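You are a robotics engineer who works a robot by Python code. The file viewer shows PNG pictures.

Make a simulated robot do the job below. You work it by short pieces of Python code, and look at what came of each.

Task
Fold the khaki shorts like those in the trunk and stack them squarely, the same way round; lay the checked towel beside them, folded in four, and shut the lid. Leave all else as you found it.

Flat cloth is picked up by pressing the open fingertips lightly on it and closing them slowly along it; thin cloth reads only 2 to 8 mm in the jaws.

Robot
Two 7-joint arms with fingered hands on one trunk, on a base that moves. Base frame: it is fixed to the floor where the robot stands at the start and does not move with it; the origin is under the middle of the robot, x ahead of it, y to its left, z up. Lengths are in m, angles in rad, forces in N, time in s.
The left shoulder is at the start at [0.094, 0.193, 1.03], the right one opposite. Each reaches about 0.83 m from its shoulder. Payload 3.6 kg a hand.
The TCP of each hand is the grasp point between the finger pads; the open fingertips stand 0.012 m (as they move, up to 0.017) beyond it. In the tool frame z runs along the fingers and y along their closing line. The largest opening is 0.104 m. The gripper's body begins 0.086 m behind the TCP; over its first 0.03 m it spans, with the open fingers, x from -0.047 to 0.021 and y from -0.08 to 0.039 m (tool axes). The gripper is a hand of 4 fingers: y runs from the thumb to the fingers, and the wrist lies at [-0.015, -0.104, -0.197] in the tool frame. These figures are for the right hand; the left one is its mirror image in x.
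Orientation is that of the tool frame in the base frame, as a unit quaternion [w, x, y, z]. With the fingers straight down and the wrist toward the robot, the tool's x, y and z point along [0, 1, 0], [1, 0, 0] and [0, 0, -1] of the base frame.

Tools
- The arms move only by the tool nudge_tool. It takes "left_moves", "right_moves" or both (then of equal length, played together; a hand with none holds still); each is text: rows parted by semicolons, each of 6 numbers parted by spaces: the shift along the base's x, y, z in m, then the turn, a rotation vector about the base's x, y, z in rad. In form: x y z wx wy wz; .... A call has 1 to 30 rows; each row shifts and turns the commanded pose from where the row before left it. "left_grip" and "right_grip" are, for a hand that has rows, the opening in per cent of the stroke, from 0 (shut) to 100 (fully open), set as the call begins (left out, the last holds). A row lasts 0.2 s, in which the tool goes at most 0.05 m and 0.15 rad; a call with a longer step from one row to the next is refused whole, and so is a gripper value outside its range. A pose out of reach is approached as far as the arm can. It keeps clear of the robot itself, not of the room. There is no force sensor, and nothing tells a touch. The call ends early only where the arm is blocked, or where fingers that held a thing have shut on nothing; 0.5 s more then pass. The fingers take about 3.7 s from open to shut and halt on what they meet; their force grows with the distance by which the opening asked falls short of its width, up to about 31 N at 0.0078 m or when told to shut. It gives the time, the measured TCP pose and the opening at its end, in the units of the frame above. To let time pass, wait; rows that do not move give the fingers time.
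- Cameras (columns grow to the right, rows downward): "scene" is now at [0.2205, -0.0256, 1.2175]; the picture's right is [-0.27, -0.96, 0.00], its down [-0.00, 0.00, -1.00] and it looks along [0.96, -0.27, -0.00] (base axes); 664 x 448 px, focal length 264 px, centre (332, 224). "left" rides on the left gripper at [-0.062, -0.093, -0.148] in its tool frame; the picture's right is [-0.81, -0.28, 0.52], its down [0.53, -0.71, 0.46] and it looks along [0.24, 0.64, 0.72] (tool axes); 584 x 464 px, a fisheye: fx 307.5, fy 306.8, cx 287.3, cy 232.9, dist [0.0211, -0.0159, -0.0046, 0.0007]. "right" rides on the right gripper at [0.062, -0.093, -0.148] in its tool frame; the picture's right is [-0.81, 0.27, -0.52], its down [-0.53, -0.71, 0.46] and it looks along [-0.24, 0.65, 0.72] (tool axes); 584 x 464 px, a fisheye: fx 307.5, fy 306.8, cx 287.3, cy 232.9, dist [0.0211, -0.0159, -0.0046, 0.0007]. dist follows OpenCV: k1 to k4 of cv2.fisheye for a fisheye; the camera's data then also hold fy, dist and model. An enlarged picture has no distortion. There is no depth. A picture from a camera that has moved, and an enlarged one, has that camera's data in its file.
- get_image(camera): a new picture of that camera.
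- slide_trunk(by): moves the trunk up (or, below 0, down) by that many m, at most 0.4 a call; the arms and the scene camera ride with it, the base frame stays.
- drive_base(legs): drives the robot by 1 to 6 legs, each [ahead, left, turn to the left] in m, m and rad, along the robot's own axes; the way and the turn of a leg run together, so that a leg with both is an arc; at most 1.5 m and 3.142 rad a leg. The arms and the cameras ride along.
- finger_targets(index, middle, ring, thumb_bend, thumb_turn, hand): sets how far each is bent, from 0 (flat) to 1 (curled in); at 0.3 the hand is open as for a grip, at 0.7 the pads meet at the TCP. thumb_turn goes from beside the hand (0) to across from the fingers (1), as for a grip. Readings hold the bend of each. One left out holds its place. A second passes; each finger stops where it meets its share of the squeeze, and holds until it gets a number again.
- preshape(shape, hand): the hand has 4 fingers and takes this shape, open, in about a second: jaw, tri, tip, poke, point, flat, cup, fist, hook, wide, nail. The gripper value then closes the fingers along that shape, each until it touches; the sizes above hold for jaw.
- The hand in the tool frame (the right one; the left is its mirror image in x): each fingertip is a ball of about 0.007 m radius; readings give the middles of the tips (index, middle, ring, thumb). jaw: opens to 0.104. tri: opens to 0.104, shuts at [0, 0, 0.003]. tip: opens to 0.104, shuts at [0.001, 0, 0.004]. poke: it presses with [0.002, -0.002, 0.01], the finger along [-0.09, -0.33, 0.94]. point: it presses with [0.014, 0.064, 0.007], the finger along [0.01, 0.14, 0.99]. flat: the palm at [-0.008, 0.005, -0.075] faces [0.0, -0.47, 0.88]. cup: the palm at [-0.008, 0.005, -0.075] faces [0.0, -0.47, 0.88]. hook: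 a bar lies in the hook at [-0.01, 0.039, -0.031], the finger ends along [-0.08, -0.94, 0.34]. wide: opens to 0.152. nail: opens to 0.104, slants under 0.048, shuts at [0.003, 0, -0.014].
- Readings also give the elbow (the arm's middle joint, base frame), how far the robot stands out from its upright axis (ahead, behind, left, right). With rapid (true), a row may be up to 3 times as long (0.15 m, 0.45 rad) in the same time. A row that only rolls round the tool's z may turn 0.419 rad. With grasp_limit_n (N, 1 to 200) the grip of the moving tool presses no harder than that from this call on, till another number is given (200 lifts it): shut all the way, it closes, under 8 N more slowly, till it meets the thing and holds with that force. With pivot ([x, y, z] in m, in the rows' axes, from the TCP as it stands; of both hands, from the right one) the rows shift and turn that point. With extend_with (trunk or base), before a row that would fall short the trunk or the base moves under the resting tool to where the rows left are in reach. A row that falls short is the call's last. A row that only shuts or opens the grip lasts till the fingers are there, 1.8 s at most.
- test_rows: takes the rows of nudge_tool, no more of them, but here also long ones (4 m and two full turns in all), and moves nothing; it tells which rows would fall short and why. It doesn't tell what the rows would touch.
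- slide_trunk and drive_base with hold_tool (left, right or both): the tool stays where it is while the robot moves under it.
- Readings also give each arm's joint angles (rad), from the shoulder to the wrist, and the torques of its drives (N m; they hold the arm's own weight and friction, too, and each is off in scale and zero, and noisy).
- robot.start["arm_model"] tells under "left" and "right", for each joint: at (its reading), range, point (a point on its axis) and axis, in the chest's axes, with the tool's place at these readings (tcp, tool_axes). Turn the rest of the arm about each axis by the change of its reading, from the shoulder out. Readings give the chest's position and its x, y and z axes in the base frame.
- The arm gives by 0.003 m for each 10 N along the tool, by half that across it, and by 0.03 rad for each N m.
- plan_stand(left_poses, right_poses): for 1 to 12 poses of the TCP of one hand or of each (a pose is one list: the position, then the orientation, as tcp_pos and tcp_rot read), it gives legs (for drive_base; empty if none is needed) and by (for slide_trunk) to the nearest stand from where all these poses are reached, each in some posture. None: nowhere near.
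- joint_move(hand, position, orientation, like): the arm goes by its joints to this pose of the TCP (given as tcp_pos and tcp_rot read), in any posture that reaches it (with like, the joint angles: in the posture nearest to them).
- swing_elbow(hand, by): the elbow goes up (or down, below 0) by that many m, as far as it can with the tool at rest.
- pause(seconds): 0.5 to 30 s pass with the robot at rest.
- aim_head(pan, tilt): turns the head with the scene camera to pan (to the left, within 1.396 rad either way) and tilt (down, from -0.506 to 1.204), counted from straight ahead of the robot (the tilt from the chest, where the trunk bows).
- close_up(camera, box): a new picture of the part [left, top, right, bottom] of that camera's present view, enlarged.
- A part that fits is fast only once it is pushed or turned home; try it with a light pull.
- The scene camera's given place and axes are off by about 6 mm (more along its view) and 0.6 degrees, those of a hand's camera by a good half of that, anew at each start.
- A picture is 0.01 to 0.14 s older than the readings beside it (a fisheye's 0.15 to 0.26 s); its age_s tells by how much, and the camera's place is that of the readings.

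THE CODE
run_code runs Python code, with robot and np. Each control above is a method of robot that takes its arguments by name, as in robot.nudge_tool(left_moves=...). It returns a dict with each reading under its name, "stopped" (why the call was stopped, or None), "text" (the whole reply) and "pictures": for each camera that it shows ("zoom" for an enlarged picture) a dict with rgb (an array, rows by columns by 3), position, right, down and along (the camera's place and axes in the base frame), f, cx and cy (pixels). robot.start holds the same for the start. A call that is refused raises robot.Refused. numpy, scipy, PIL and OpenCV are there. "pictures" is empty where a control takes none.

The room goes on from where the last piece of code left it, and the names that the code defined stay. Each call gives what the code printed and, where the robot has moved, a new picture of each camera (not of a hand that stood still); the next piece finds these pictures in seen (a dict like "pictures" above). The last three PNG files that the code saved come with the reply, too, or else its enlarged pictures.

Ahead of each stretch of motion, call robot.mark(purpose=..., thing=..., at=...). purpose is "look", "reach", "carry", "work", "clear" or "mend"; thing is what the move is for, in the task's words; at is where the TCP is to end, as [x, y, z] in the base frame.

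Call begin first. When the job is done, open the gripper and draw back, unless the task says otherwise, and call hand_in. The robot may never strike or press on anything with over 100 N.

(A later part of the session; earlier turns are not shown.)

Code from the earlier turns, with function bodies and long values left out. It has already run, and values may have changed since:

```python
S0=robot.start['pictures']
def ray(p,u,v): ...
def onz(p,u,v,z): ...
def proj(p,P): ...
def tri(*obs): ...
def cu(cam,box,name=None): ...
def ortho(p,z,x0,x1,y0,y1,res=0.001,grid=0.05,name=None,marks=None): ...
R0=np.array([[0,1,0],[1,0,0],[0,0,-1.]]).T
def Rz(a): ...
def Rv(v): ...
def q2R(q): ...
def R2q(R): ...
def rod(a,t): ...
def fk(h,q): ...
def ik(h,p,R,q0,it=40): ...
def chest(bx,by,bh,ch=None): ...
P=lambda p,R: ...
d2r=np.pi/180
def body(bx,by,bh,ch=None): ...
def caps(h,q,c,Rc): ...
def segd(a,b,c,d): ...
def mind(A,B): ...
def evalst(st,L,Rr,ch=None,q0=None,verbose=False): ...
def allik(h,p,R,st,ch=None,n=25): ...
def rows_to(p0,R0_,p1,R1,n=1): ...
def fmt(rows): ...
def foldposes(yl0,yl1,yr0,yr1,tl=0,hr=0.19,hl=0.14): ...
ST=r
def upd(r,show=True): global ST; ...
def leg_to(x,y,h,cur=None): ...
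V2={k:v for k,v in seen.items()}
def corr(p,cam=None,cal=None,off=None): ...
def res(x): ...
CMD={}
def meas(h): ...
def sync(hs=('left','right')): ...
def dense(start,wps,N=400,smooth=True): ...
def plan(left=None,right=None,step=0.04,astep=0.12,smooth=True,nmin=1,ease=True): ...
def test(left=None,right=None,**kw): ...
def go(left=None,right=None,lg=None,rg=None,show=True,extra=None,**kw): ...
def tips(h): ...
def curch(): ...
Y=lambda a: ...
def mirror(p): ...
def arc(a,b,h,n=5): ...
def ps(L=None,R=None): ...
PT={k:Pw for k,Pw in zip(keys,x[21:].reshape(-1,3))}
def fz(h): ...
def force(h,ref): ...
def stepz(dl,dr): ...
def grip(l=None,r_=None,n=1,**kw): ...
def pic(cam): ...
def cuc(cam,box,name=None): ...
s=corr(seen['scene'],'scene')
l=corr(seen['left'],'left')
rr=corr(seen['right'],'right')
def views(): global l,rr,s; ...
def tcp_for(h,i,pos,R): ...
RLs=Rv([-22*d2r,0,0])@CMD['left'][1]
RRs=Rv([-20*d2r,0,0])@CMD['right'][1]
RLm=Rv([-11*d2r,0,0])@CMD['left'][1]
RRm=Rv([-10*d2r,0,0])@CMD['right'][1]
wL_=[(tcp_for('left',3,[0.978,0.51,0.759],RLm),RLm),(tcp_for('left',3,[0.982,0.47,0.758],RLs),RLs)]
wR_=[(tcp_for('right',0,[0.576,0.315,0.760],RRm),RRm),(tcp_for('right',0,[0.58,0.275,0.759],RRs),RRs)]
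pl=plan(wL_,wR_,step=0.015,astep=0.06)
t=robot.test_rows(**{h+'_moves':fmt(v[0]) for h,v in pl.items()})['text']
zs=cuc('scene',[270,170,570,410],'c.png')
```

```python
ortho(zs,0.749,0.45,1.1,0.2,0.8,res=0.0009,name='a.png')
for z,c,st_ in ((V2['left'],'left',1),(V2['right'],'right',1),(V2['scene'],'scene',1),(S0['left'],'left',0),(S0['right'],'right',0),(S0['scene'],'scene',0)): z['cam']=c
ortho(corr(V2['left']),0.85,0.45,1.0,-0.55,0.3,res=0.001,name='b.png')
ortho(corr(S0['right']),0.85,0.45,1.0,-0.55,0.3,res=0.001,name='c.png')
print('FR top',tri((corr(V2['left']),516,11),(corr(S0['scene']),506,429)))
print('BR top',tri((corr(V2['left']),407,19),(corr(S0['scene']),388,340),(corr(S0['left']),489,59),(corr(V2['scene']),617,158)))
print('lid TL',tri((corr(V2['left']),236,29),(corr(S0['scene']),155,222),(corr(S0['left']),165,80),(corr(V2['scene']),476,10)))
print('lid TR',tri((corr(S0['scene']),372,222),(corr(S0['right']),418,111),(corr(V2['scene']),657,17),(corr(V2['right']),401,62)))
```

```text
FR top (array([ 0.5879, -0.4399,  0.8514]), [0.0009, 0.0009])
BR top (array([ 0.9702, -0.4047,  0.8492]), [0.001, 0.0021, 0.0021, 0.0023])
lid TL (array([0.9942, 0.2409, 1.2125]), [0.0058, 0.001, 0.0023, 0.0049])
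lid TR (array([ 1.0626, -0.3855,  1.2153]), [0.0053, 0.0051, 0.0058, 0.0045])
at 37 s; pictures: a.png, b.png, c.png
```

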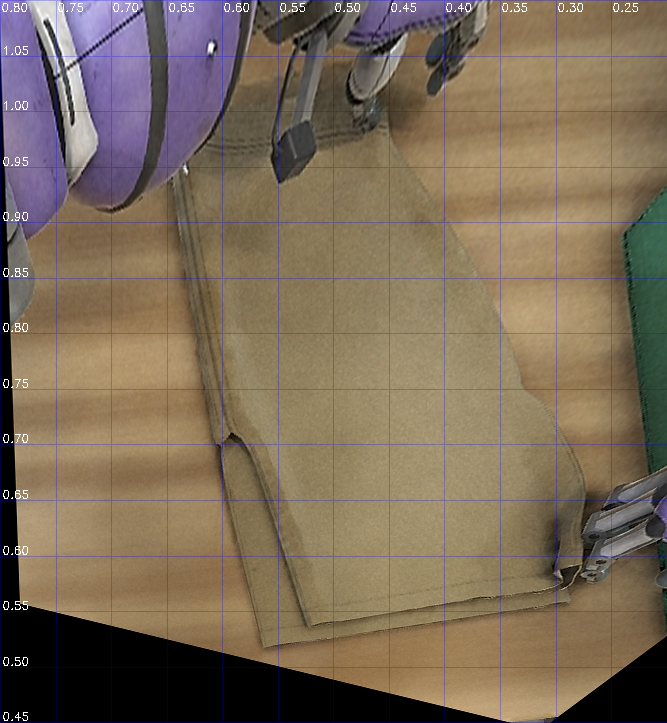

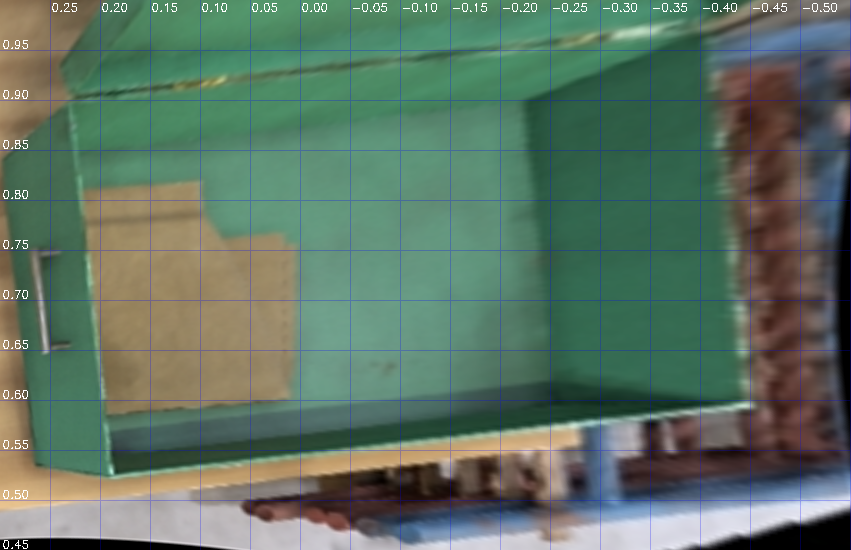

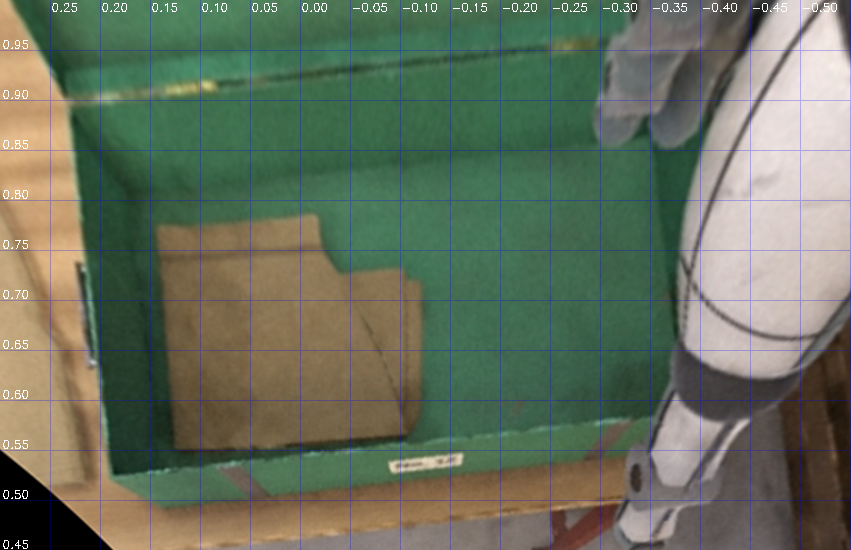

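```python
def HL(yaw,roll=7,pitch=0): return Rz(yaw*d2r)@Rv([0,pitch*d2r,0])@Rv([-roll*d2r,0,0])@R0
def HR(yaw,roll=7,pitch=0): return Rz(yaw*d2r)@Rv([0,pitch*d2r,0])@Rv([roll*d2r,0,0])@R0
print((HL(0)@[0,0,-0.2]).round(3),(HR(0)@[0,0,-0.2]).round(3))
kL=np.array([0.730,0.572,0.756]);kR=np.array([0.762,0.375,0.756])
tL=np.array([0.612,0.128,0.78]);tR=np.array([0.626,-0.071,0.78])
Lw=[(kL,HL(9)),(kL+[0,-0.05,0.38],HL(9)),(tL+[0.24,0.02,0.36],HL(4)),(tL+[0.22,0.02,0.24],HL(4)),(tL+[0.1,0.01,0.1],HL(4)),(tL,HL(4))]
Rw=[(kR,HR(9)),(kR+[0,-0.05,0.38],HR(9)),(tR+[0.24,0.02,0.36],HR(4)),(tR+[0.22,0.02,0.24],HR(4)),(tR+[0.1,0.01,0.1],HR(4)),(tR,HR(4))]
Q0={'left':np.array([2.0,0.5,-1.3,1.3,1.5,-1.3,-0.2]),'right':np.array([2.0,0.5,-1.3,1.3,1.5,-1.3,-0.2])}
for stn in [(0.1,0.24,0.1),(0.15,0.24,0.1),(0.2,0.24,0.1),(0.24,0.24,0.1),(0.2,0.2,0.15),(0.2,0.28,0.0),(0.24,0.2,0.2)]:
    print(stn,evalst(stn,Lw,Rw,q0=Q0))
print(evalst((0.2,0.24,0.1),Lw,Rw,q0=Q0,verbose=True))
```

```text
[0.    0.024 0.199] [ 0.    -0.024  0.199]
(0.1, 0.24, 0.1) (np.float64(0.0726), np.float64(0.038), np.float64(0.008))
(0.15, 0.24, 0.1) (np.float64(0.2115), np.float64(0.038), np.float64(0.003))
(0.2, 0.24, 0.1) (np.float64(0.0127), np.float64(0.037), np.float64(-0.021))
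(0.24, 0.24, 0.1) (np.float64(0.0002), np.float64(0.037), np.float64(0.013))
(0.2, 0.2, 0.15) (np.float64(0.0074), np.float64(0.037), np.float64(-0.02))
(0.2, 0.28, 0.0) (np.float64(0.0118), np.float64(0.037), np.float64(-0.019))
(0.24, 0.2, 0.2) (np.float64(0.0251), np.float64(0.037), np.float64(0.005))
0 [np.float64(0.0001), np.float64(0.0)] 0.038 0.197 [array([ 1.74,  1.22, -1.28,  1.94,  0.94, -0.98,  0.96]), array([ 1.9 ,  0.26, -1.45,  1.67,  0.67, -1.38,  1.41])]
1 [np.float64(0.0), np.float64(0.0)] 0.038 0.103 [array([ 2.53,  0.81, -1.  ,  1.55,  1.38, -1.85,  0.77]), array([ 2.74,  0.26, -1.34,  1.32,  1.48, -1.62,  1.07])]
2 [np.float64(0.0127), np.float64(0.0001)] 0.047 -0.021 [array([ 2.81, -0.37, -1.57,  0.3 ,  1.63, -1.43,  0.72]), array([ 2.7 ,  0.78, -1.32,  0.89,  1.47, -1.61,  0.2 ])]
3 [np.float64(0.0), np.float64(0.0001)] 0.037 0.059 [array([ 2.67, -0.1 , -1.68,  1.01,  1.52, -1.3 ,  1.17]), array([ 2.46,  1.08, -1.33,  1.41,  1.48, -1.41,  0.41])]
4 [np.float64(0.0), np.float64(0.0)] 0.037 0.051 [array([ 2.63,  0.01, -1.84,  1.75,  1.27, -1.24,  1.85]), array([ 2.21,  1.56, -1.42,  2.07,  1.38, -1.1 ,  0.64])]
5 [np.float64(0.0), np.float64(0.0001)] 0.038 0.049 [array([ 2.53, -0.13, -1.97,  2.02,  1.05, -1.32,  2.32]), array([ 2.02,  1.87, -1.65,  2.37,  1.09, -0.76,  0.75])]
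(np.float64(0.0127), np.float64(0.037), np.float64(-0.021))
at 37 s; pictures: none, as the robot has not moved
```

```python
Lw=[(kL,HL(9)),(kL+[0,-0.05,0.2],HL(9,7,-10)),(kL+[0.02,-0.15,0.39],HL(9,7,-25)),(tL+[0.22,0.02,0.36],HL(4,7,-25)),(tL+[0.235,0.02,0.24],HL(4,7,-25)),(tL+[0.1,0.01,0.1],HL(4,7,-15)),(tL,HL(4))]
Rw=[(kR,HR(9)),(kR+[0,-0.05,0.2],HR(9,7,-10)),(kR+[0.02,-0.15,0.39],HR(9,7,-25)),(tR+[0.22,0.02,0.36],HR(4,7,-25)),(tR+[0.235,0.02,0.24],HR(4,7,-25)),(tR+[0.1,0.01,0.1],HR(4,7,-15)),(tR,HR(4))]
for stn in [(0.1,0.18,0.1),(0.13,0.18,0.1),(0.16,0.18,0.1),(0.13,0.14,0.1),(0.16,0.14,0.15),(0.13,0.22,0.05),(0.13,0.1,0.2)]:
    print(stn,evalst(stn,Lw,Rw,q0=Q0))
print(evalst((0.14,0.17,0.1),Lw,Rw,q0=Q0,verbose=True))
```

```text
(0.1, 0.18, 0.1) (np.float64(0.0001), np.float64(0.037), np.float64(0.076))
(0.13, 0.18, 0.1) (np.float64(0.0002), np.float64(0.037), np.float64(0.089))
(0.16, 0.18, 0.1) (np.float64(0.0002), np.float64(0.037), np.float64(0.088))
(0.13, 0.14, 0.1) (np.float64(0.0002), np.float64(0.037), np.float64(0.111))
(0.16, 0.14, 0.15) (np.float64(0.0002), np.float64(0.037), np.float64(0.095))
(0.13, 0.22, 0.05) (np.float64(0.0002), np.float64(0.037), np.float64(0.08))
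(0.13, 0.1, 0.2) (np.float64(0.0002), np.float64(0.037), np.float64(0.104))
0 [np.float64(0.0001), np.float64(0.0)] 0.038 0.188 [array([ 1.78,  1.11, -1.24,  1.54,  1.16, -0.89,  0.59]), array([ 1.96, -0.03, -1.46,  1.14,  0.74, -1.2 ,  1.25])]
1 [np.float64(0.0001), np.float64(0.0002)] 0.038 0.129 [array([ 2.09,  1.12, -1.1 ,  1.78,  1.16, -1.23,  0.73]), array([ 2.25,  0.17, -1.31,  1.49,  0.85, -1.46,  1.24])]
2 [np.float64(0.0001), np.float64(0.0001)] 0.038 0.121 [array([ 2.42,  0.8 , -1.03,  1.71,  1.02, -1.48,  0.86]), array([ 2.49,  0.39, -1.15,  1.55,  0.93, -1.47,  1.03])]
3 [np.float64(0.0001), np.float64(0.0)] 0.037 0.095 [array([ 2.51,  0.04, -1.19,  1.13,  0.81, -1.39,  1.02]), array([ 2.39,  0.89, -1.03,  1.42,  1.14, -1.27,  0.52])]
4 [np.float64(0.0), np.float64(0.0)] 0.037 0.131 [array([ 2.3 ,  0.12, -1.31,  1.32,  0.65, -1.3 ,  1.2 ]), array([ 2.13,  1.01, -1.07,  1.6 ,  1.03, -1.03,  0.65])]
5 [np.float64(0.0001), np.float64(0.0002)] 0.038 0.111 [array([ 2.08,  0.25, -1.41,  1.88,  0.59, -1.59,  1.53]), array([ 1.84,  1.38, -1.14,  2.14,  0.94, -0.97,  0.96])]
6 [np.float64(0.0), np.float64(0.0)] 0.037 0.124 [array([ 1.9 ,  0.24, -1.48,  2.04,  0.65, -1.69,  1.68]), array([ 1.69,  1.54, -1.26,  2.31,  0.94, -0.94,  1.04])]
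(np.float64(0.0002), np.float64(0.037), np.float64(0.095))
at 37 s; pictures: none, as the robot has not moved
```

```python
robot.mark(purpose="reach", thing="khaki shorts", at=[float(x) for x in kL])
wl=[(CMD['left'][0]+[-0.01,0.01,0.05],None),([0.87,0.55,0.86],Y(-35)),([0.73,0.575,0.85],HL(9))]
wr=[(CMD['right'][0]+[0.0,0.0,0.06],None),([0.65,0.31,0.88],Y(38)),([0.762,0.372,0.85],HR(9))]
pl=plan(wl,wr)
t=robot.test_rows(**{h+'_moves':fmt(v[0]) for h,v in pl.items()})['text'];print(t)
if 'every row' in t:
    go(left=wl,right=wr,lg=62,rg=62)
    r=upd(robot.drive_base(legs=[leg_to(0.14,0.17,0.1)],hold_tool='both'));sync()
```

```text
every row is in reach
left fingertips at the last pose, as now bent (base frame): [[0.754, 0.572, 0.846], [0.751, 0.589, 0.844], [0.748, 0.606, 0.846], [0.706, 0.571, 0.847]]
right fingertips at the last pose, as now bent (base frame): [[0.783, 0.382, 0.847], [0.786, 0.365, 0.845], [0.788, 0.349, 0.847], [0.738, 0.368, 0.847]]
stopped None t 40.5 base [0.1907, 0.8019, -0.694] chest [0.2518, 0.7494, 1.0419]
left [0.7304, 0.5748, 0.8504] [0.047, 0.648, 0.759, -0.04] w 0.0633 q [2.171, 0.752, -1.482, 2.007, 0.944, -1.852, 2.035] el [0.701, 0.875, 1.024]
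right [0.7613, 0.3725, 0.8497] [-0.045, 0.647, 0.76, 0.042] w 0.0636 q [2.178, 0.07, -1.396, 0.6, 1.751, -1.07, -0.368] el [0.385, 0.396, 1.026]
left err [ 0.0004 -0.0002  0.0004] tq [14.49, 0.4, 6.24, -0.64, -0.73, -0.01, 0.09]
right err [-0.0007  0.0005 -0.0003] tq [18.99, 0.11, 3.33, 1.63, 0.27, 0.61, 0.25]
stopped None t 54.0 base [0.1336, 0.1633, 0.087] chest [0.2093, 0.1716, 1.0424]
left [0.7269, 0.5654, 0.8494] [0.044, 0.652, 0.756, -0.041] w 0.0633 q [2.135, 1.155, -1.435, 1.564, 1.326, -1.025, 0.56] el [0.337, 0.651, 1.024]
right [0.7558, 0.3626, 0.8502] [-0.046, 0.651, 0.757, 0.042] w 0.0636 q [2.321, -0.012, -1.705, 1.196, 1.141, -1.147, 1.326] el [0.548, 0.04, 1.063]
at 54 s; pictures: scene, right, left
```

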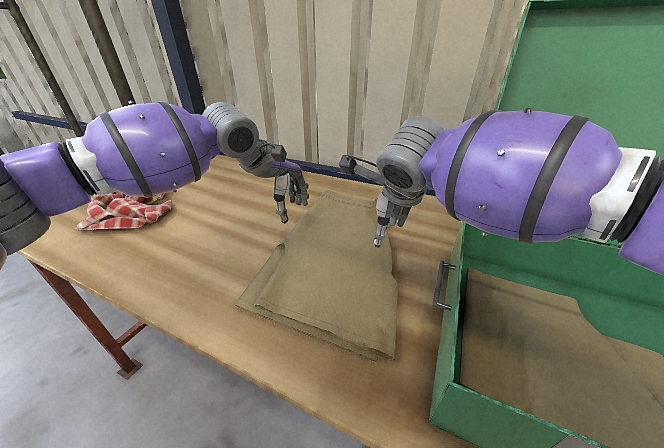

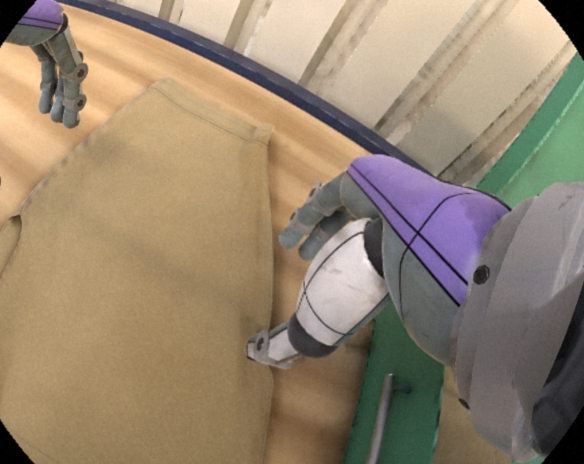

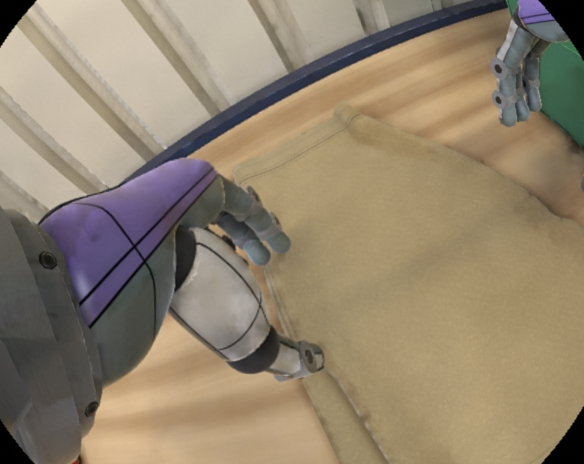

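```python
views()
tl_=np.array(ST['left_fingertips']);tr_=np.array(ST['right_fingertips'])
mk=np.vstack([kL+tl_@HL(9).T,kR+tr_@HR(9).T])
zl=cuc('left',[150,80,584,464]);zr=cuc('right',[0,60,330,464])
ortho(zl,0.748,0.48,1.06,0.22,0.72,res=0.0008,name='a.png',marks=mk);ortho(zr,0.748,0.48,1.06,0.22,0.72,res=0.0008,name='b.png',marks=mk)
zs=cuc('scene',[220,180,420,370],'c.png')
```

```text
at 54 s; pictures: a.png, b.png, c.png
```

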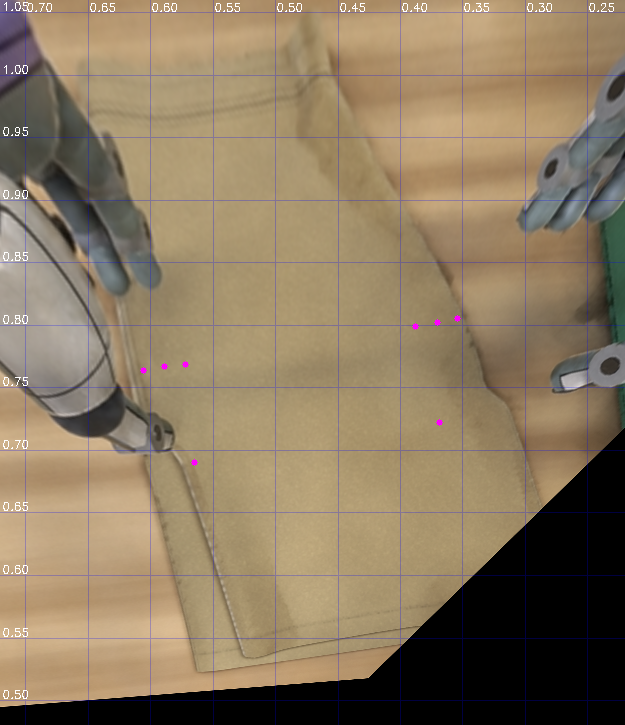

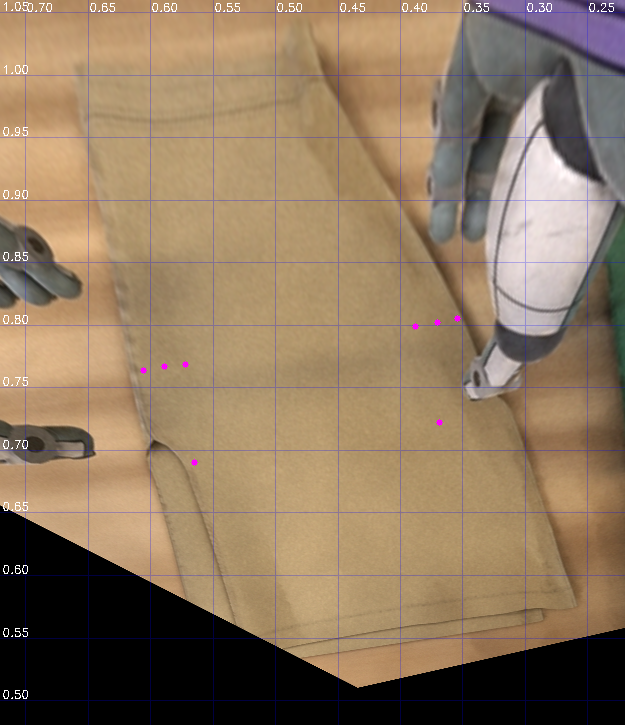

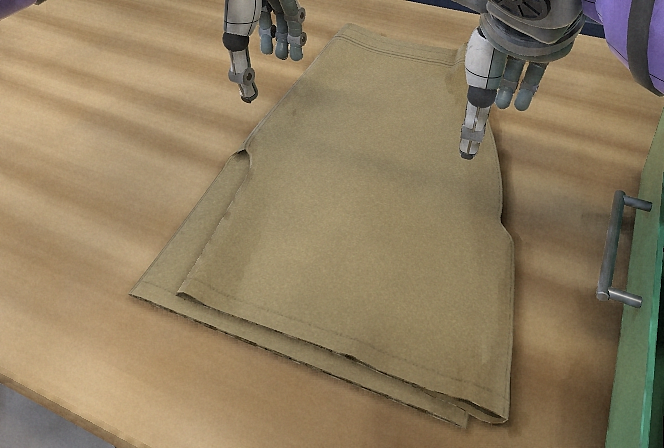

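```python
w1=cuc('right',[140,60,300,190],'a.png');w2=cuc('left',[280,80,410,190],'b.png')
```

```text
at 54 s; pictures: a.png, b.png
```

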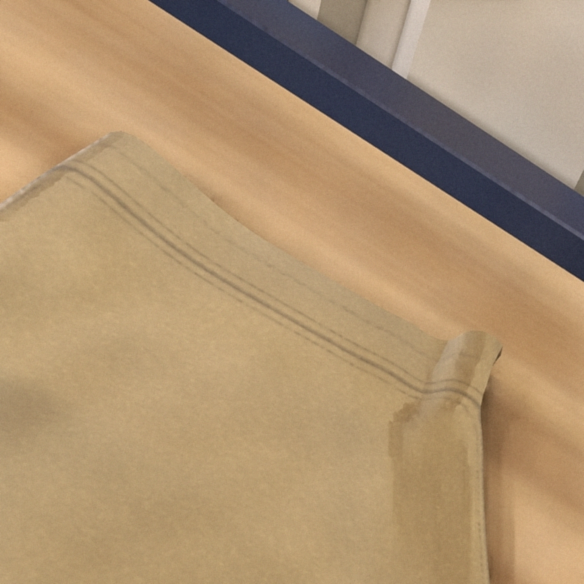

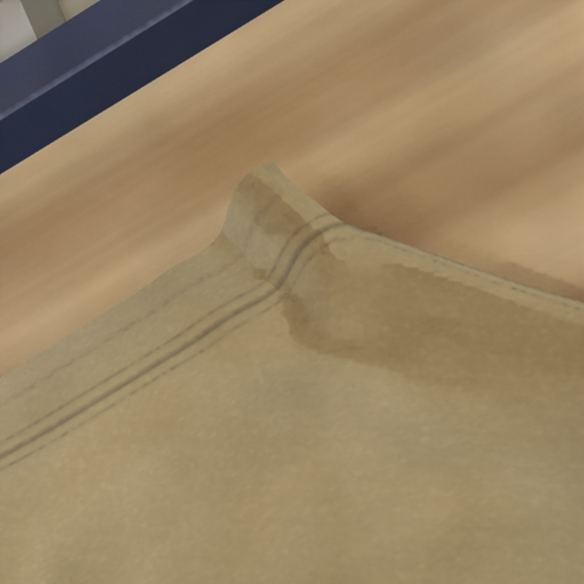

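```python
kL=np.array([0.737,0.568,0.762]);kR=np.array([0.764,0.374,0.762])
robot.mark(purpose="reach", thing="khaki shorts", at=[0.737,0.568,0.753])
go(left=[(kL,HL(8,6,-1.5))],right=[(kR,HR(8,6,-1.5))],step=0.022,show=False)
TQ={h:fz(h)[1] for h in CMD}
for h in CMD: print(tips(h).round(4))
stepz(-0.009,-0.009)
```

```text
[[0.7758 0.5666 0.759 ]
 [0.7743 0.5837 0.7569]
 [0.7714 0.6004 0.76  ]
 [0.6973 0.5614 0.7575]]
[[0.8007 0.3863 0.7593]
 [0.8035 0.369  0.7577]
 [0.8062 0.353  0.7603]
 [0.7235 0.3687 0.7577]]
left cmd 0.753 meas 0.7558 F [-3.4 -0.2  5.4] tips [0.7533 0.7512 0.7544 0.7517] [0.45, 0.45, 0.46, 0.47, 0.99] 0.0633
right cmd 0.753 meas 0.7559 F [-1.4 -2.2  5.4] tips [0.7538 0.7522 0.7548 0.752 ] [0.45, 0.45, 0.45, 0.46, 0.99] 0.0636
at 56 s; pictures: scene, right, left
```

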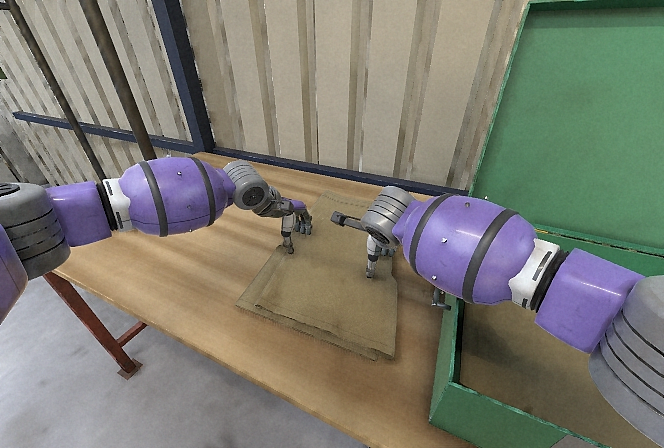

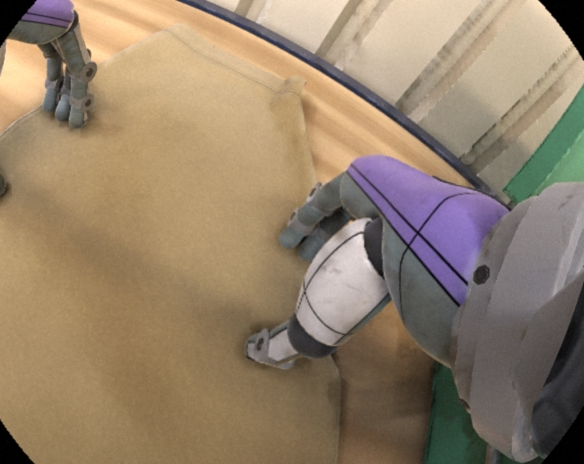

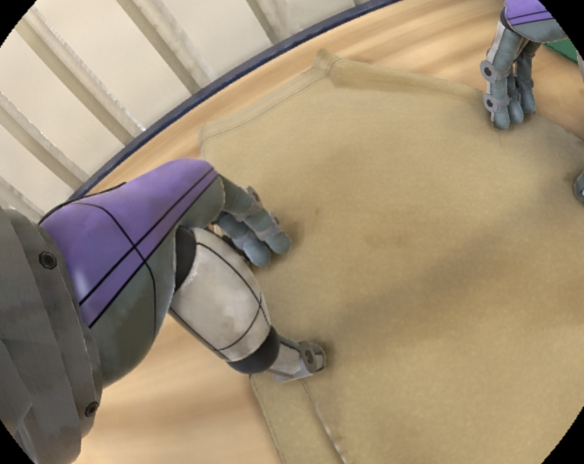

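```python
robot.mark(purpose="work", thing="khaki shorts", at=[0.737,0.568,0.753])
grip(0,0,n=2)
zs=cuc('scene',[220,180,420,370],'c.png')
```

```text
stopped None t 60.1
left [0.7374, 0.5663, 0.7576] 0.0 [0.71, 0.71, 0.71, 0.63, 1.0] [[-0.0062, 0.001, 0.004], [0.0107, 0.0024, 0.0041], [0.0276, 0.0009, 0.0013], [-0.0016, -0.0166, 0.0028]]
right [0.7634, 0.3738, 0.757] 0.0 [0.7, 0.71, 0.71, 0.63, 1.0] [[0.0072, 0.0021, 0.0043], [-0.0063, 0.0029, 0.0027], [-0.0287, 0.001, 0.0012], [0.0005, -0.0162, 0.0021]]
at 60 s; pictures: scene, right, left, c.png
```

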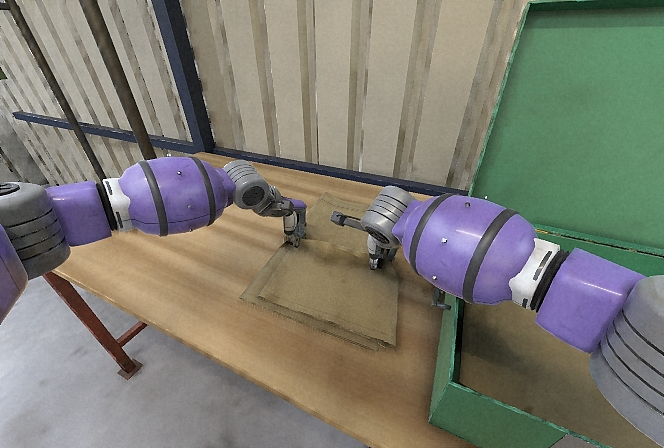

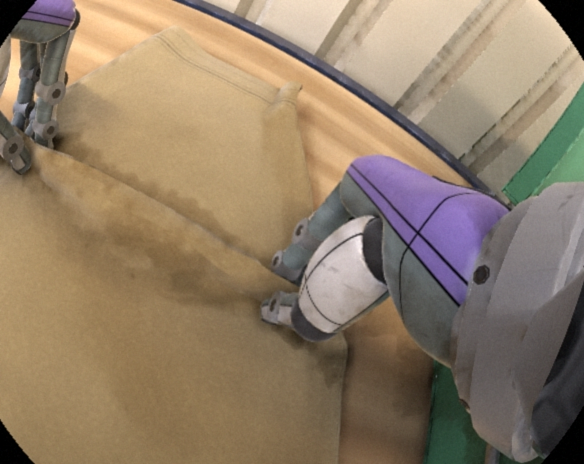

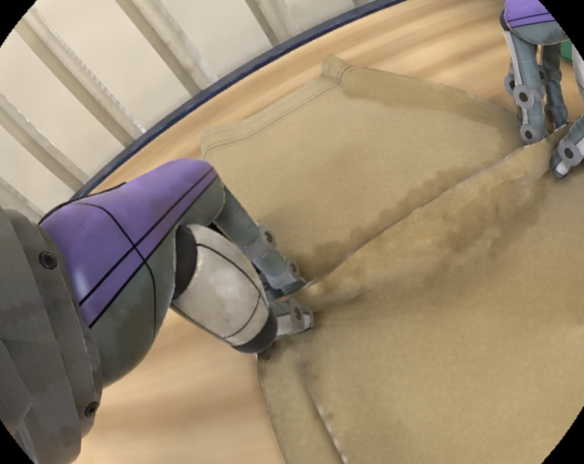

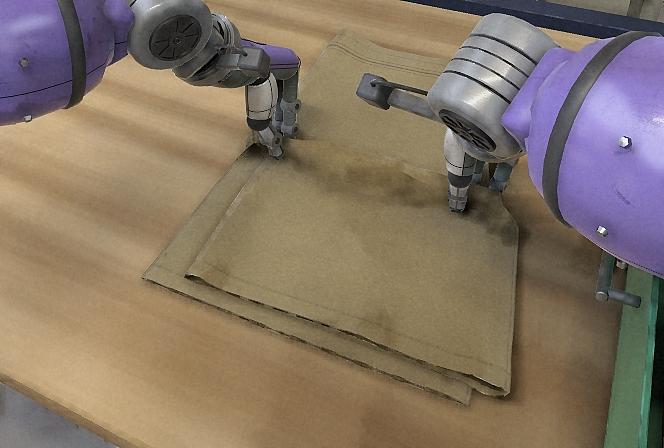

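```python
robot.mark(purpose="carry", thing="khaki shorts", at=[0.612,0.128,0.78])
go(left=[([0.737,0.568,0.86],HL(8,6,-5))],right=[([0.764,0.374,0.86],HR(8,6,-5))],step=0.018)
zs=cuc('scene',[200,150,440,370],'c.png')
```

```text
stopped None t 62.0 base [0.1336, 0.1632, 0.087] chest [0.2092, 0.1715, 1.0433]
left [0.7365, 0.5675, 0.8594] [0.066, 0.656, 0.752, -0.001] w 0.0 q [2.089, 1.171, -1.377, 1.6, 1.243, -0.974, 0.585] el [0.331, 0.653, 1.02]
right [0.7637, 0.3743, 0.8604] [-0.013, 0.654, 0.753, 0.068] w 0.0 q [2.208, -0.047, -1.527, 1.178, 0.899, -1.26, 1.3] el [0.547, 0.051, 1.034]
left err [-0.0005 -0.0005 -0.0006] tq [14.05, 1.21, 7.25, -0.18, -0.44, 0.74, 0.11]
right err [-0.0003  0.0003  0.0004] tq [16.97, 0.09, 5.55, 0.48, -0.5, 0.28, 0.16]
at 62 s; pictures: scene, right, left, c.png
```

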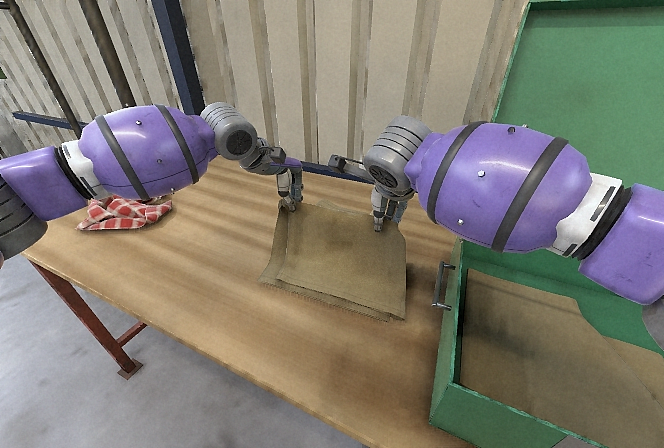

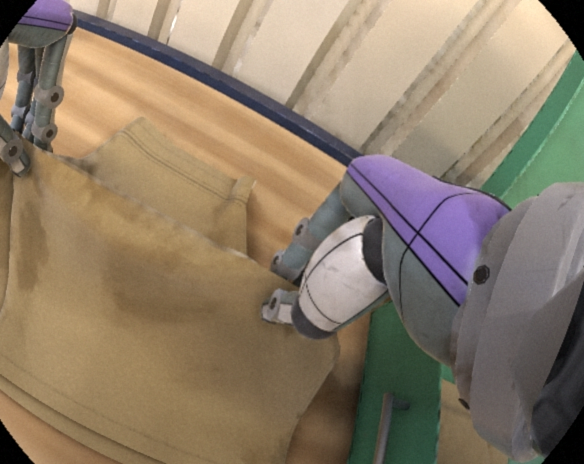

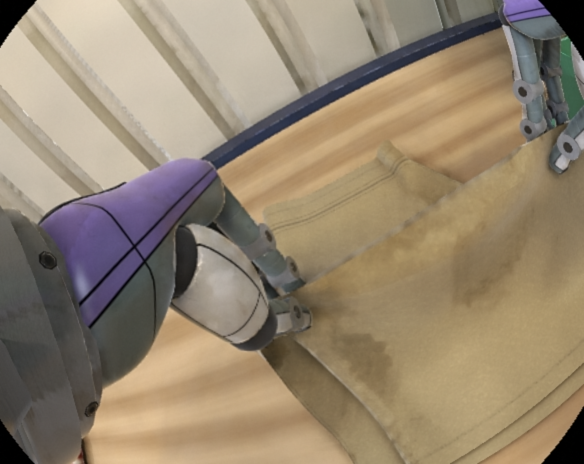

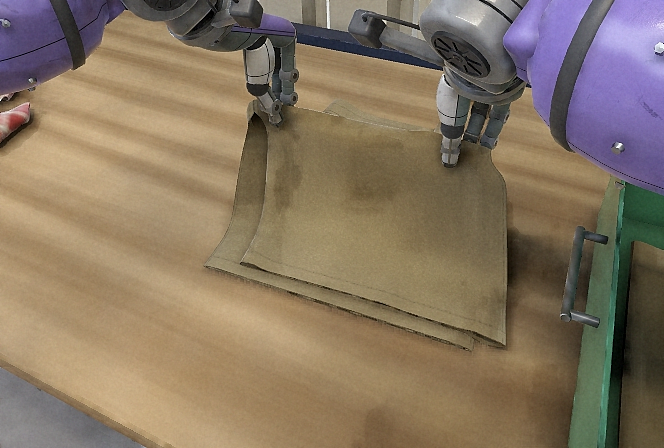

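```python
def pair(c,yaw,D=0.196,roll=6,pitch=0):
    v=np.array([-np.sin(yaw*d2r),np.cos(yaw*d2r),0]);c=np.array(c,float)
    return (c+v*D/2,HL(yaw,roll,pitch)),(c-v*D/2,HR(yaw,roll,pitch))
def pairs(lst): 
    a=[pair(*x[:2],**(x[2] if len(x)>2 else {})) for x in lst];return [x[0] for x in a],[x[1] for x in a]
def gos(left=None,right=None,**kw):
    pk={k:v for k,v in kw.items() if k in('step','astep','smooth','nmin','ease')}
    pl=plan(left,right,**pk);n=len(next(iter(pl.values()))[0])
    if n>30:
        pk2={**pk,'step':pk.get('step',0.04)*n/27,'astep':pk.get('astep',0.12)*n/27};pl=plan(left,right,**pk2)
    t=robot.test_rows(**{h+'_moves':fmt(v[0]) for h,v in pl.items()})['text']
    if 'every row' in t: return go(left,right,**kw)
    print('NOT RUN',n,t)
wl,wr=pairs([([0.75,0.47,1.04],8,dict(pitch=-14)),([0.755,0.40,1.145],7,dict(pitch=-20)),([0.78,0.20,1.15],5,dict(pitch=-22)),([0.825,0.042,1.13],3.5,dict(pitch=-22))])
gos(wl,wr,step=0.03)
robot.mark(purpose="look", thing="shorts in the trunk", at=[float(x) for x in CMD['left'][0]])
upd(robot.aim_head(pan=-0.25,tilt=0.6),False);
```

```text
stopped None t 67.5 base [0.1336, 0.1633, 0.087] chest [0.2094, 0.1714, 1.0424]
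left [0.8192, 0.1395, 1.1291] [0.167, 0.679, 0.707, 0.106] w 0.0 q [2.604, 0.07, -1.36, 1.129, 0.988, -1.344, 1.07] el [0.494, 0.383, 1.158]
right [0.8307, -0.0563, 1.1293] [0.092, 0.664, 0.721, 0.176] w 0.0 q [2.506, 0.904, -1.22, 1.429, 1.225, -1.239, 0.567] el [0.463, -0.229, 1.104]
left err [ 0.0002 -0.0003 -0.0009] tq [17.93, 3.07, 5.47, -1.67, -1.18, 0.74, 0.14]
right err [-0.0003 -0.0005 -0.0007] tq [14.36, -1.78, 5.5, 0.68, -0.46, 1.23, 0.27]
at 69 s; pictures: scene, right, left
```

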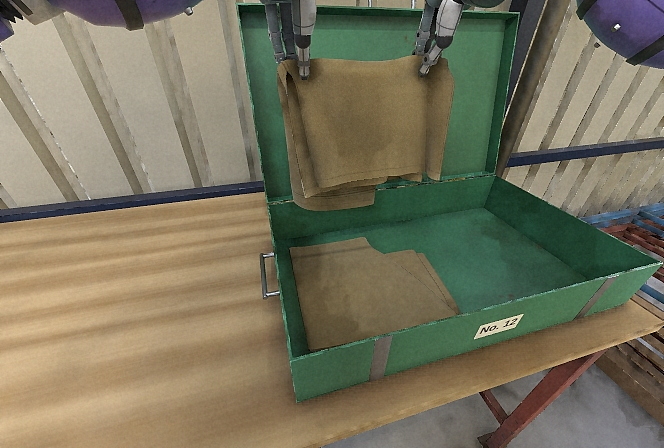

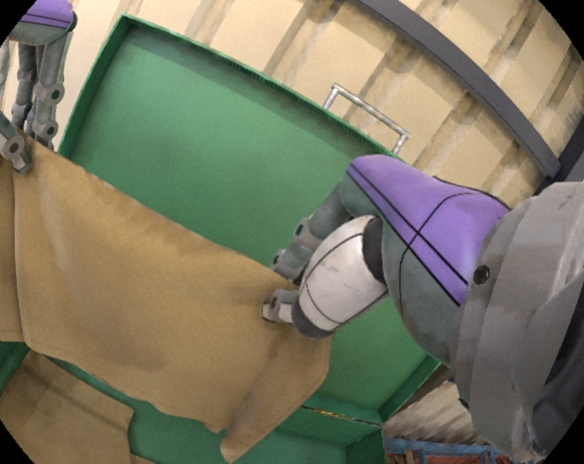

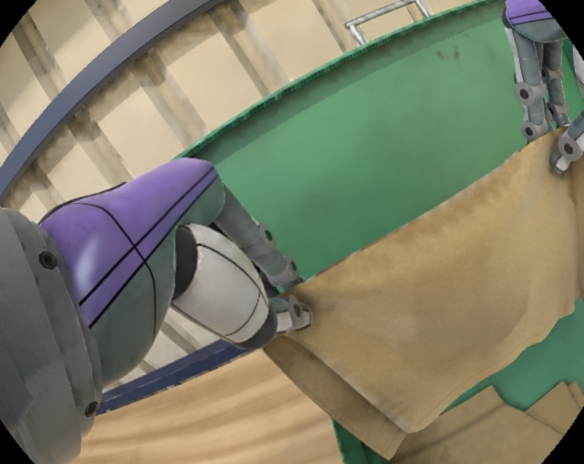

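```python
views()
zs=cuc('scene',[250,40,490,220],'a.png');zm=cuc('scene',[260,200,500,380],'b.png')
ortho(zm,0.755,0.5,0.95,-0.25,0.27,res=0.0008,name='c.png',marks=[PT[k] for k in('mFL','mFR','mNL','mNR','leg1','leg2')]);
```

```text
at 69 s; pictures: a.png, b.png, c.png
```

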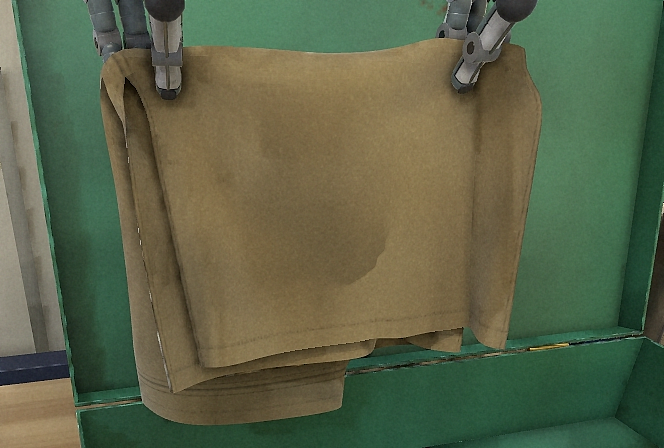

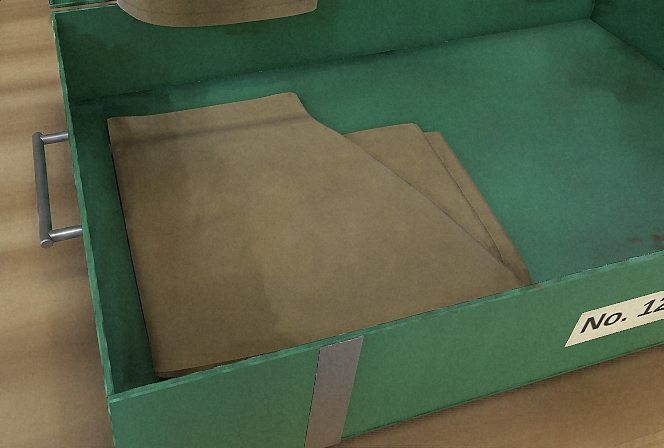

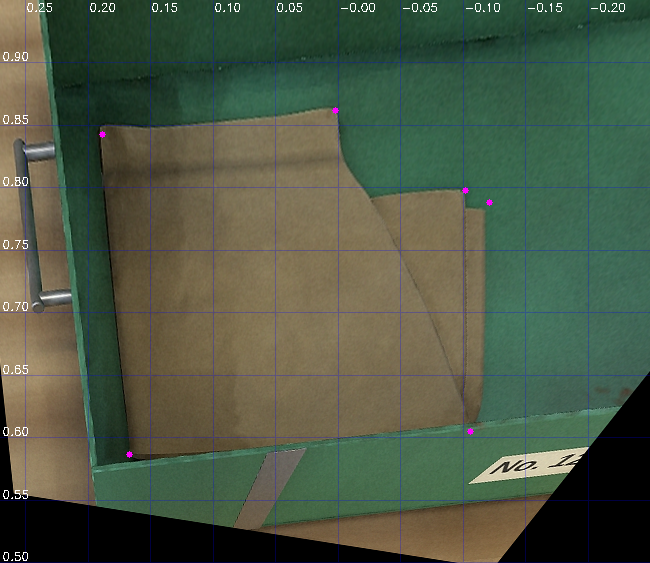

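```python
print('top leg inner',tri((zs,200,366),(l,410,432),(rr,28,348)))
print('low leg inner',tri((zs,172,391),(l,388,461)))
print('top leg outer',tri((zs,503,349),(rr,230,463)))
for z in (0.86,0.87,0.88):
    print(z,[onz(zs,u,v,z).round(3) for u,v in((143,403),(220,424),(343,406))])
print(tips('left').round(3),tips('right').round(3))
e1=cuc('left',[250,280,560,464],'a.png');e2=cuc('right',[0,200,330,464],'b.png')
```

```text
top leg inner (array([0.7851, 0.1206, 0.9376]), [0.0062, 0.0008, 0.0067])
low leg inner (array([0.7642, 0.1486, 0.9343]), [0.0004, 0.0004])
top leg outer (array([ 0.7876, -0.1135,  0.9376]), [0.0006, 0.0006])
0.86 [array([0.882, 0.17 , 0.86 ]), array([0.835, 0.105, 0.86 ]), array([ 0.849, -0.01 ,  0.86 ])]
0.87 [array([0.864, 0.17 , 0.87 ]), array([0.819, 0.107, 0.87 ]), array([ 0.832, -0.004,  0.87 ])]
0.88 [array([0.846, 0.17 , 0.88 ]), array([0.802, 0.109, 0.88 ]), array([0.816, 0.002, 0.88 ])]
[[0.823 0.134 1.127]
 [0.823 0.151 1.124]
 [0.82  0.167 1.126]
 [0.807 0.138 1.122]] [[ 0.834 -0.049  1.128]
 [ 0.836 -0.067  1.126]
 [ 0.834 -0.084  1.126]
 [ 0.819 -0.056  1.122]]
at 69 s; pictures: a.png, b.png
```

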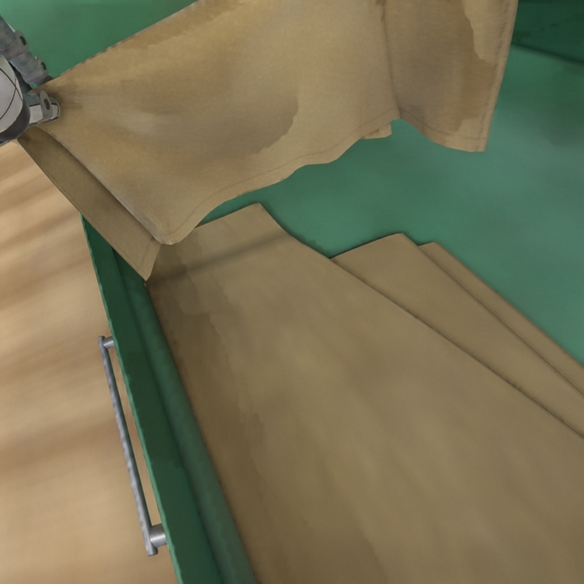

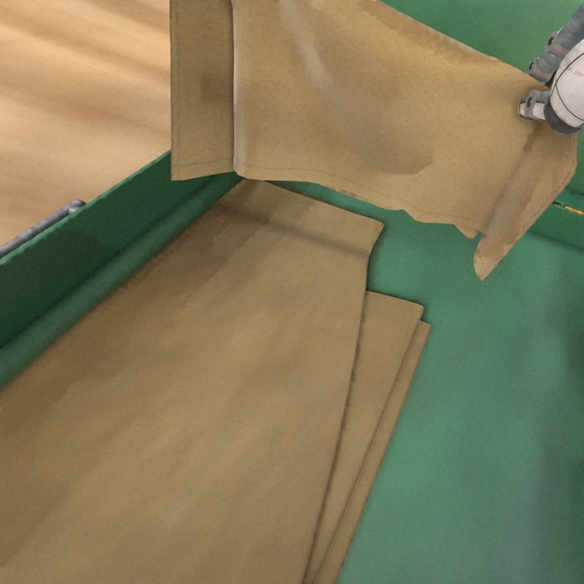

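```python
yl=lambda x:0.027+(x-0.6205)*0.07
wl,wr=pairs([([0.858,yl(0.858),1.075],3.5,dict(pitch=-22)),([0.868,yl(0.868),1.018],3.5,dict(pitch=-22)),([0.846,yl(0.846),0.985],3.5,dict(pitch=-22)),([0.822,yl(0.822),0.957],3.5,dict(pitch=-22))])
gos(wl,wr,step=0.018)
zs=cuc('scene',[250,110,490,340],'a.png')
```

```text
stopped None t 72.4 base [0.1336, 0.1632, 0.087] chest [0.2089, 0.1713, 1.0452]
left [0.8163, 0.1387, 0.9562] [0.169, 0.679, 0.707, 0.104] w 0.0 q [2.34, 0.188, -1.552, 1.47, 0.721, -1.255, 1.417] el [0.513, 0.421, 1.077]
right [0.8279, -0.0571, 0.9565] [0.093, 0.664, 0.72, 0.176] w 0.0 q [2.171, 1.1, -1.328, 1.74, 0.974, -0.925, 0.834] el [0.431, -0.269, 1.035]
left err [ 0.0003 -0.0002 -0.0008] tq [19.13, 0.79, 6.86, -1.55, -1.03, 0.32, 0.06]
right err [-0.0001 -0.0004 -0.0005] tq [13.53, -0.03, 6.78, 0.4, -0.35, 0.86, 0.17]
at 73 s; pictures: scene, right, left, a.png
```

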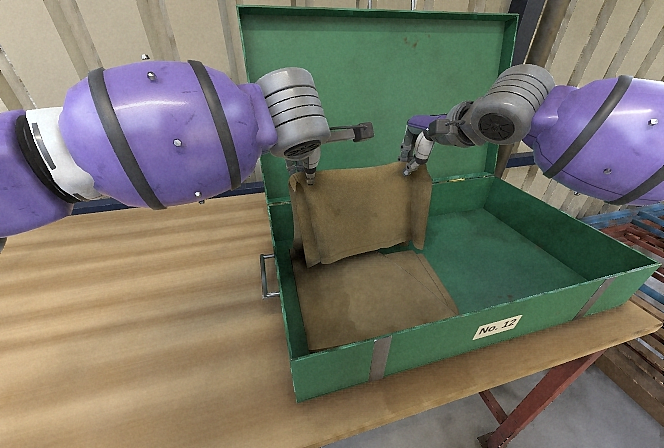

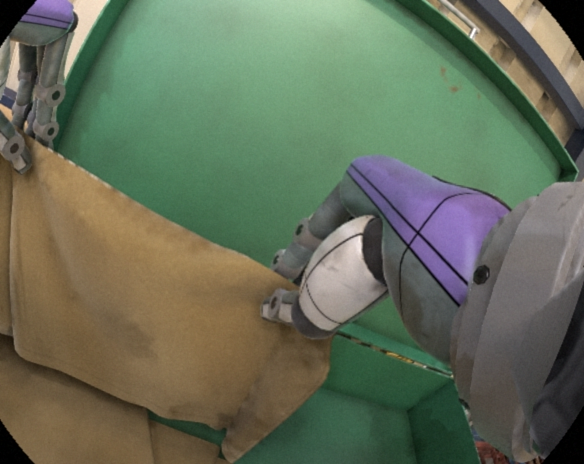

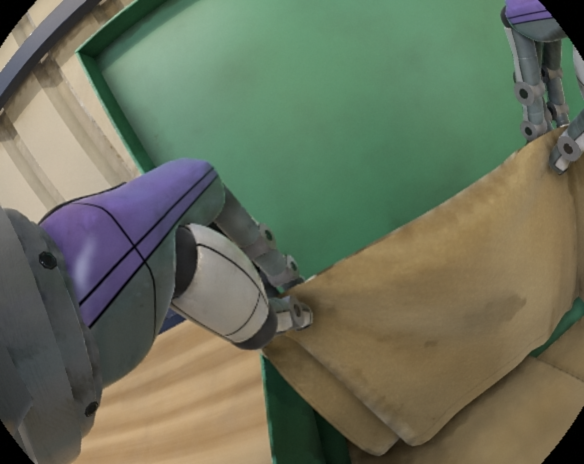

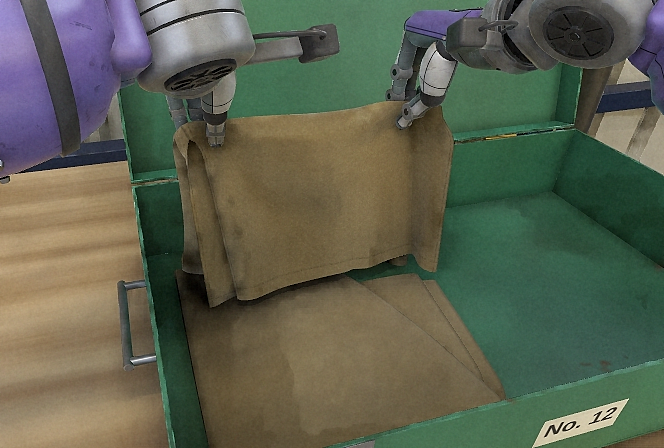

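```python
views()
q1=cuc('scene',[270,190,370,280],'a.png')
print('top leg inner',tri((zs,238,300),(l,415,446),(rr,22,360)))
print('low leg inner',tri((zs,212,306),(l,378,456)))
print('top leg outer',tri((zs,435,271),(rr,230,463)))
print(onz(zs,186,272,0.76),onz(zs,186,272,0.78))
```

```text
top leg inner (array([0.7683, 0.1178, 0.7619]), [0.0066, 0.0026, 0.0071])
low leg inner (array([0.7671, 0.1531, 0.7663]), [0.0019, 0.0019])
top leg outer (array([ 0.7834, -0.1141,  0.7683]), [0.0015, 0.0015])
[0.83603043 0.17739117 0.76      ] [0.81180375 0.17688716 0.78      ]
at 73 s; pictures: a.png
```

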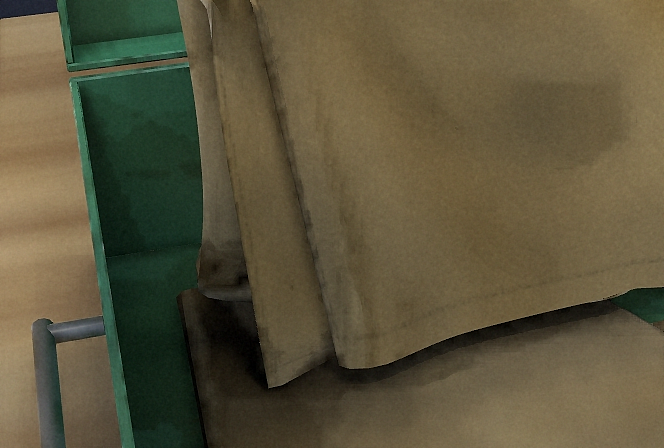

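```python
wl,wr=pairs([([0.785,yl(0.785),0.935],3.5,dict(pitch=-20)),([0.725,yl(0.725),0.895],3.5,dict(pitch=-14)),([0.665,yl(0.665),0.845],3.5,dict(pitch=-8))])
gos(wl,wr,step=0.018)
zs=cuc('scene',[250,150,490,380],'a.png')
```

```text
stopped None t 76.1 base [0.1336, 0.1632, 0.087] chest [0.2094, 0.1712, 1.0424]
left [0.659, 0.1278, 0.8448] [0.086, 0.686, 0.722, 0.015] w 0.0 q [2.206, 0.264, -1.595, 1.97, 0.77, -1.55, 1.728] el [0.512, 0.445, 1.03]
right [0.6699, -0.0676, 0.845] [0.008, 0.681, 0.727, 0.088] w 0.0 q [1.979, 1.435, -1.356, 2.244, 0.96, -1.011, 1.033] el [0.338, -0.317, 1.021]
left err [-0.     -0.0001 -0.0002] tq [16.19, -0.19, 6.6, -0.86, -0.83, -0.04, 0.08]
right err [-0.0011  0.0001  0.    ] tq [8.24, 2.03, 5.85, 0.66, -0.26, 0.42, 0.17]
at 76 s; pictures: scene, right, left, a.png
```

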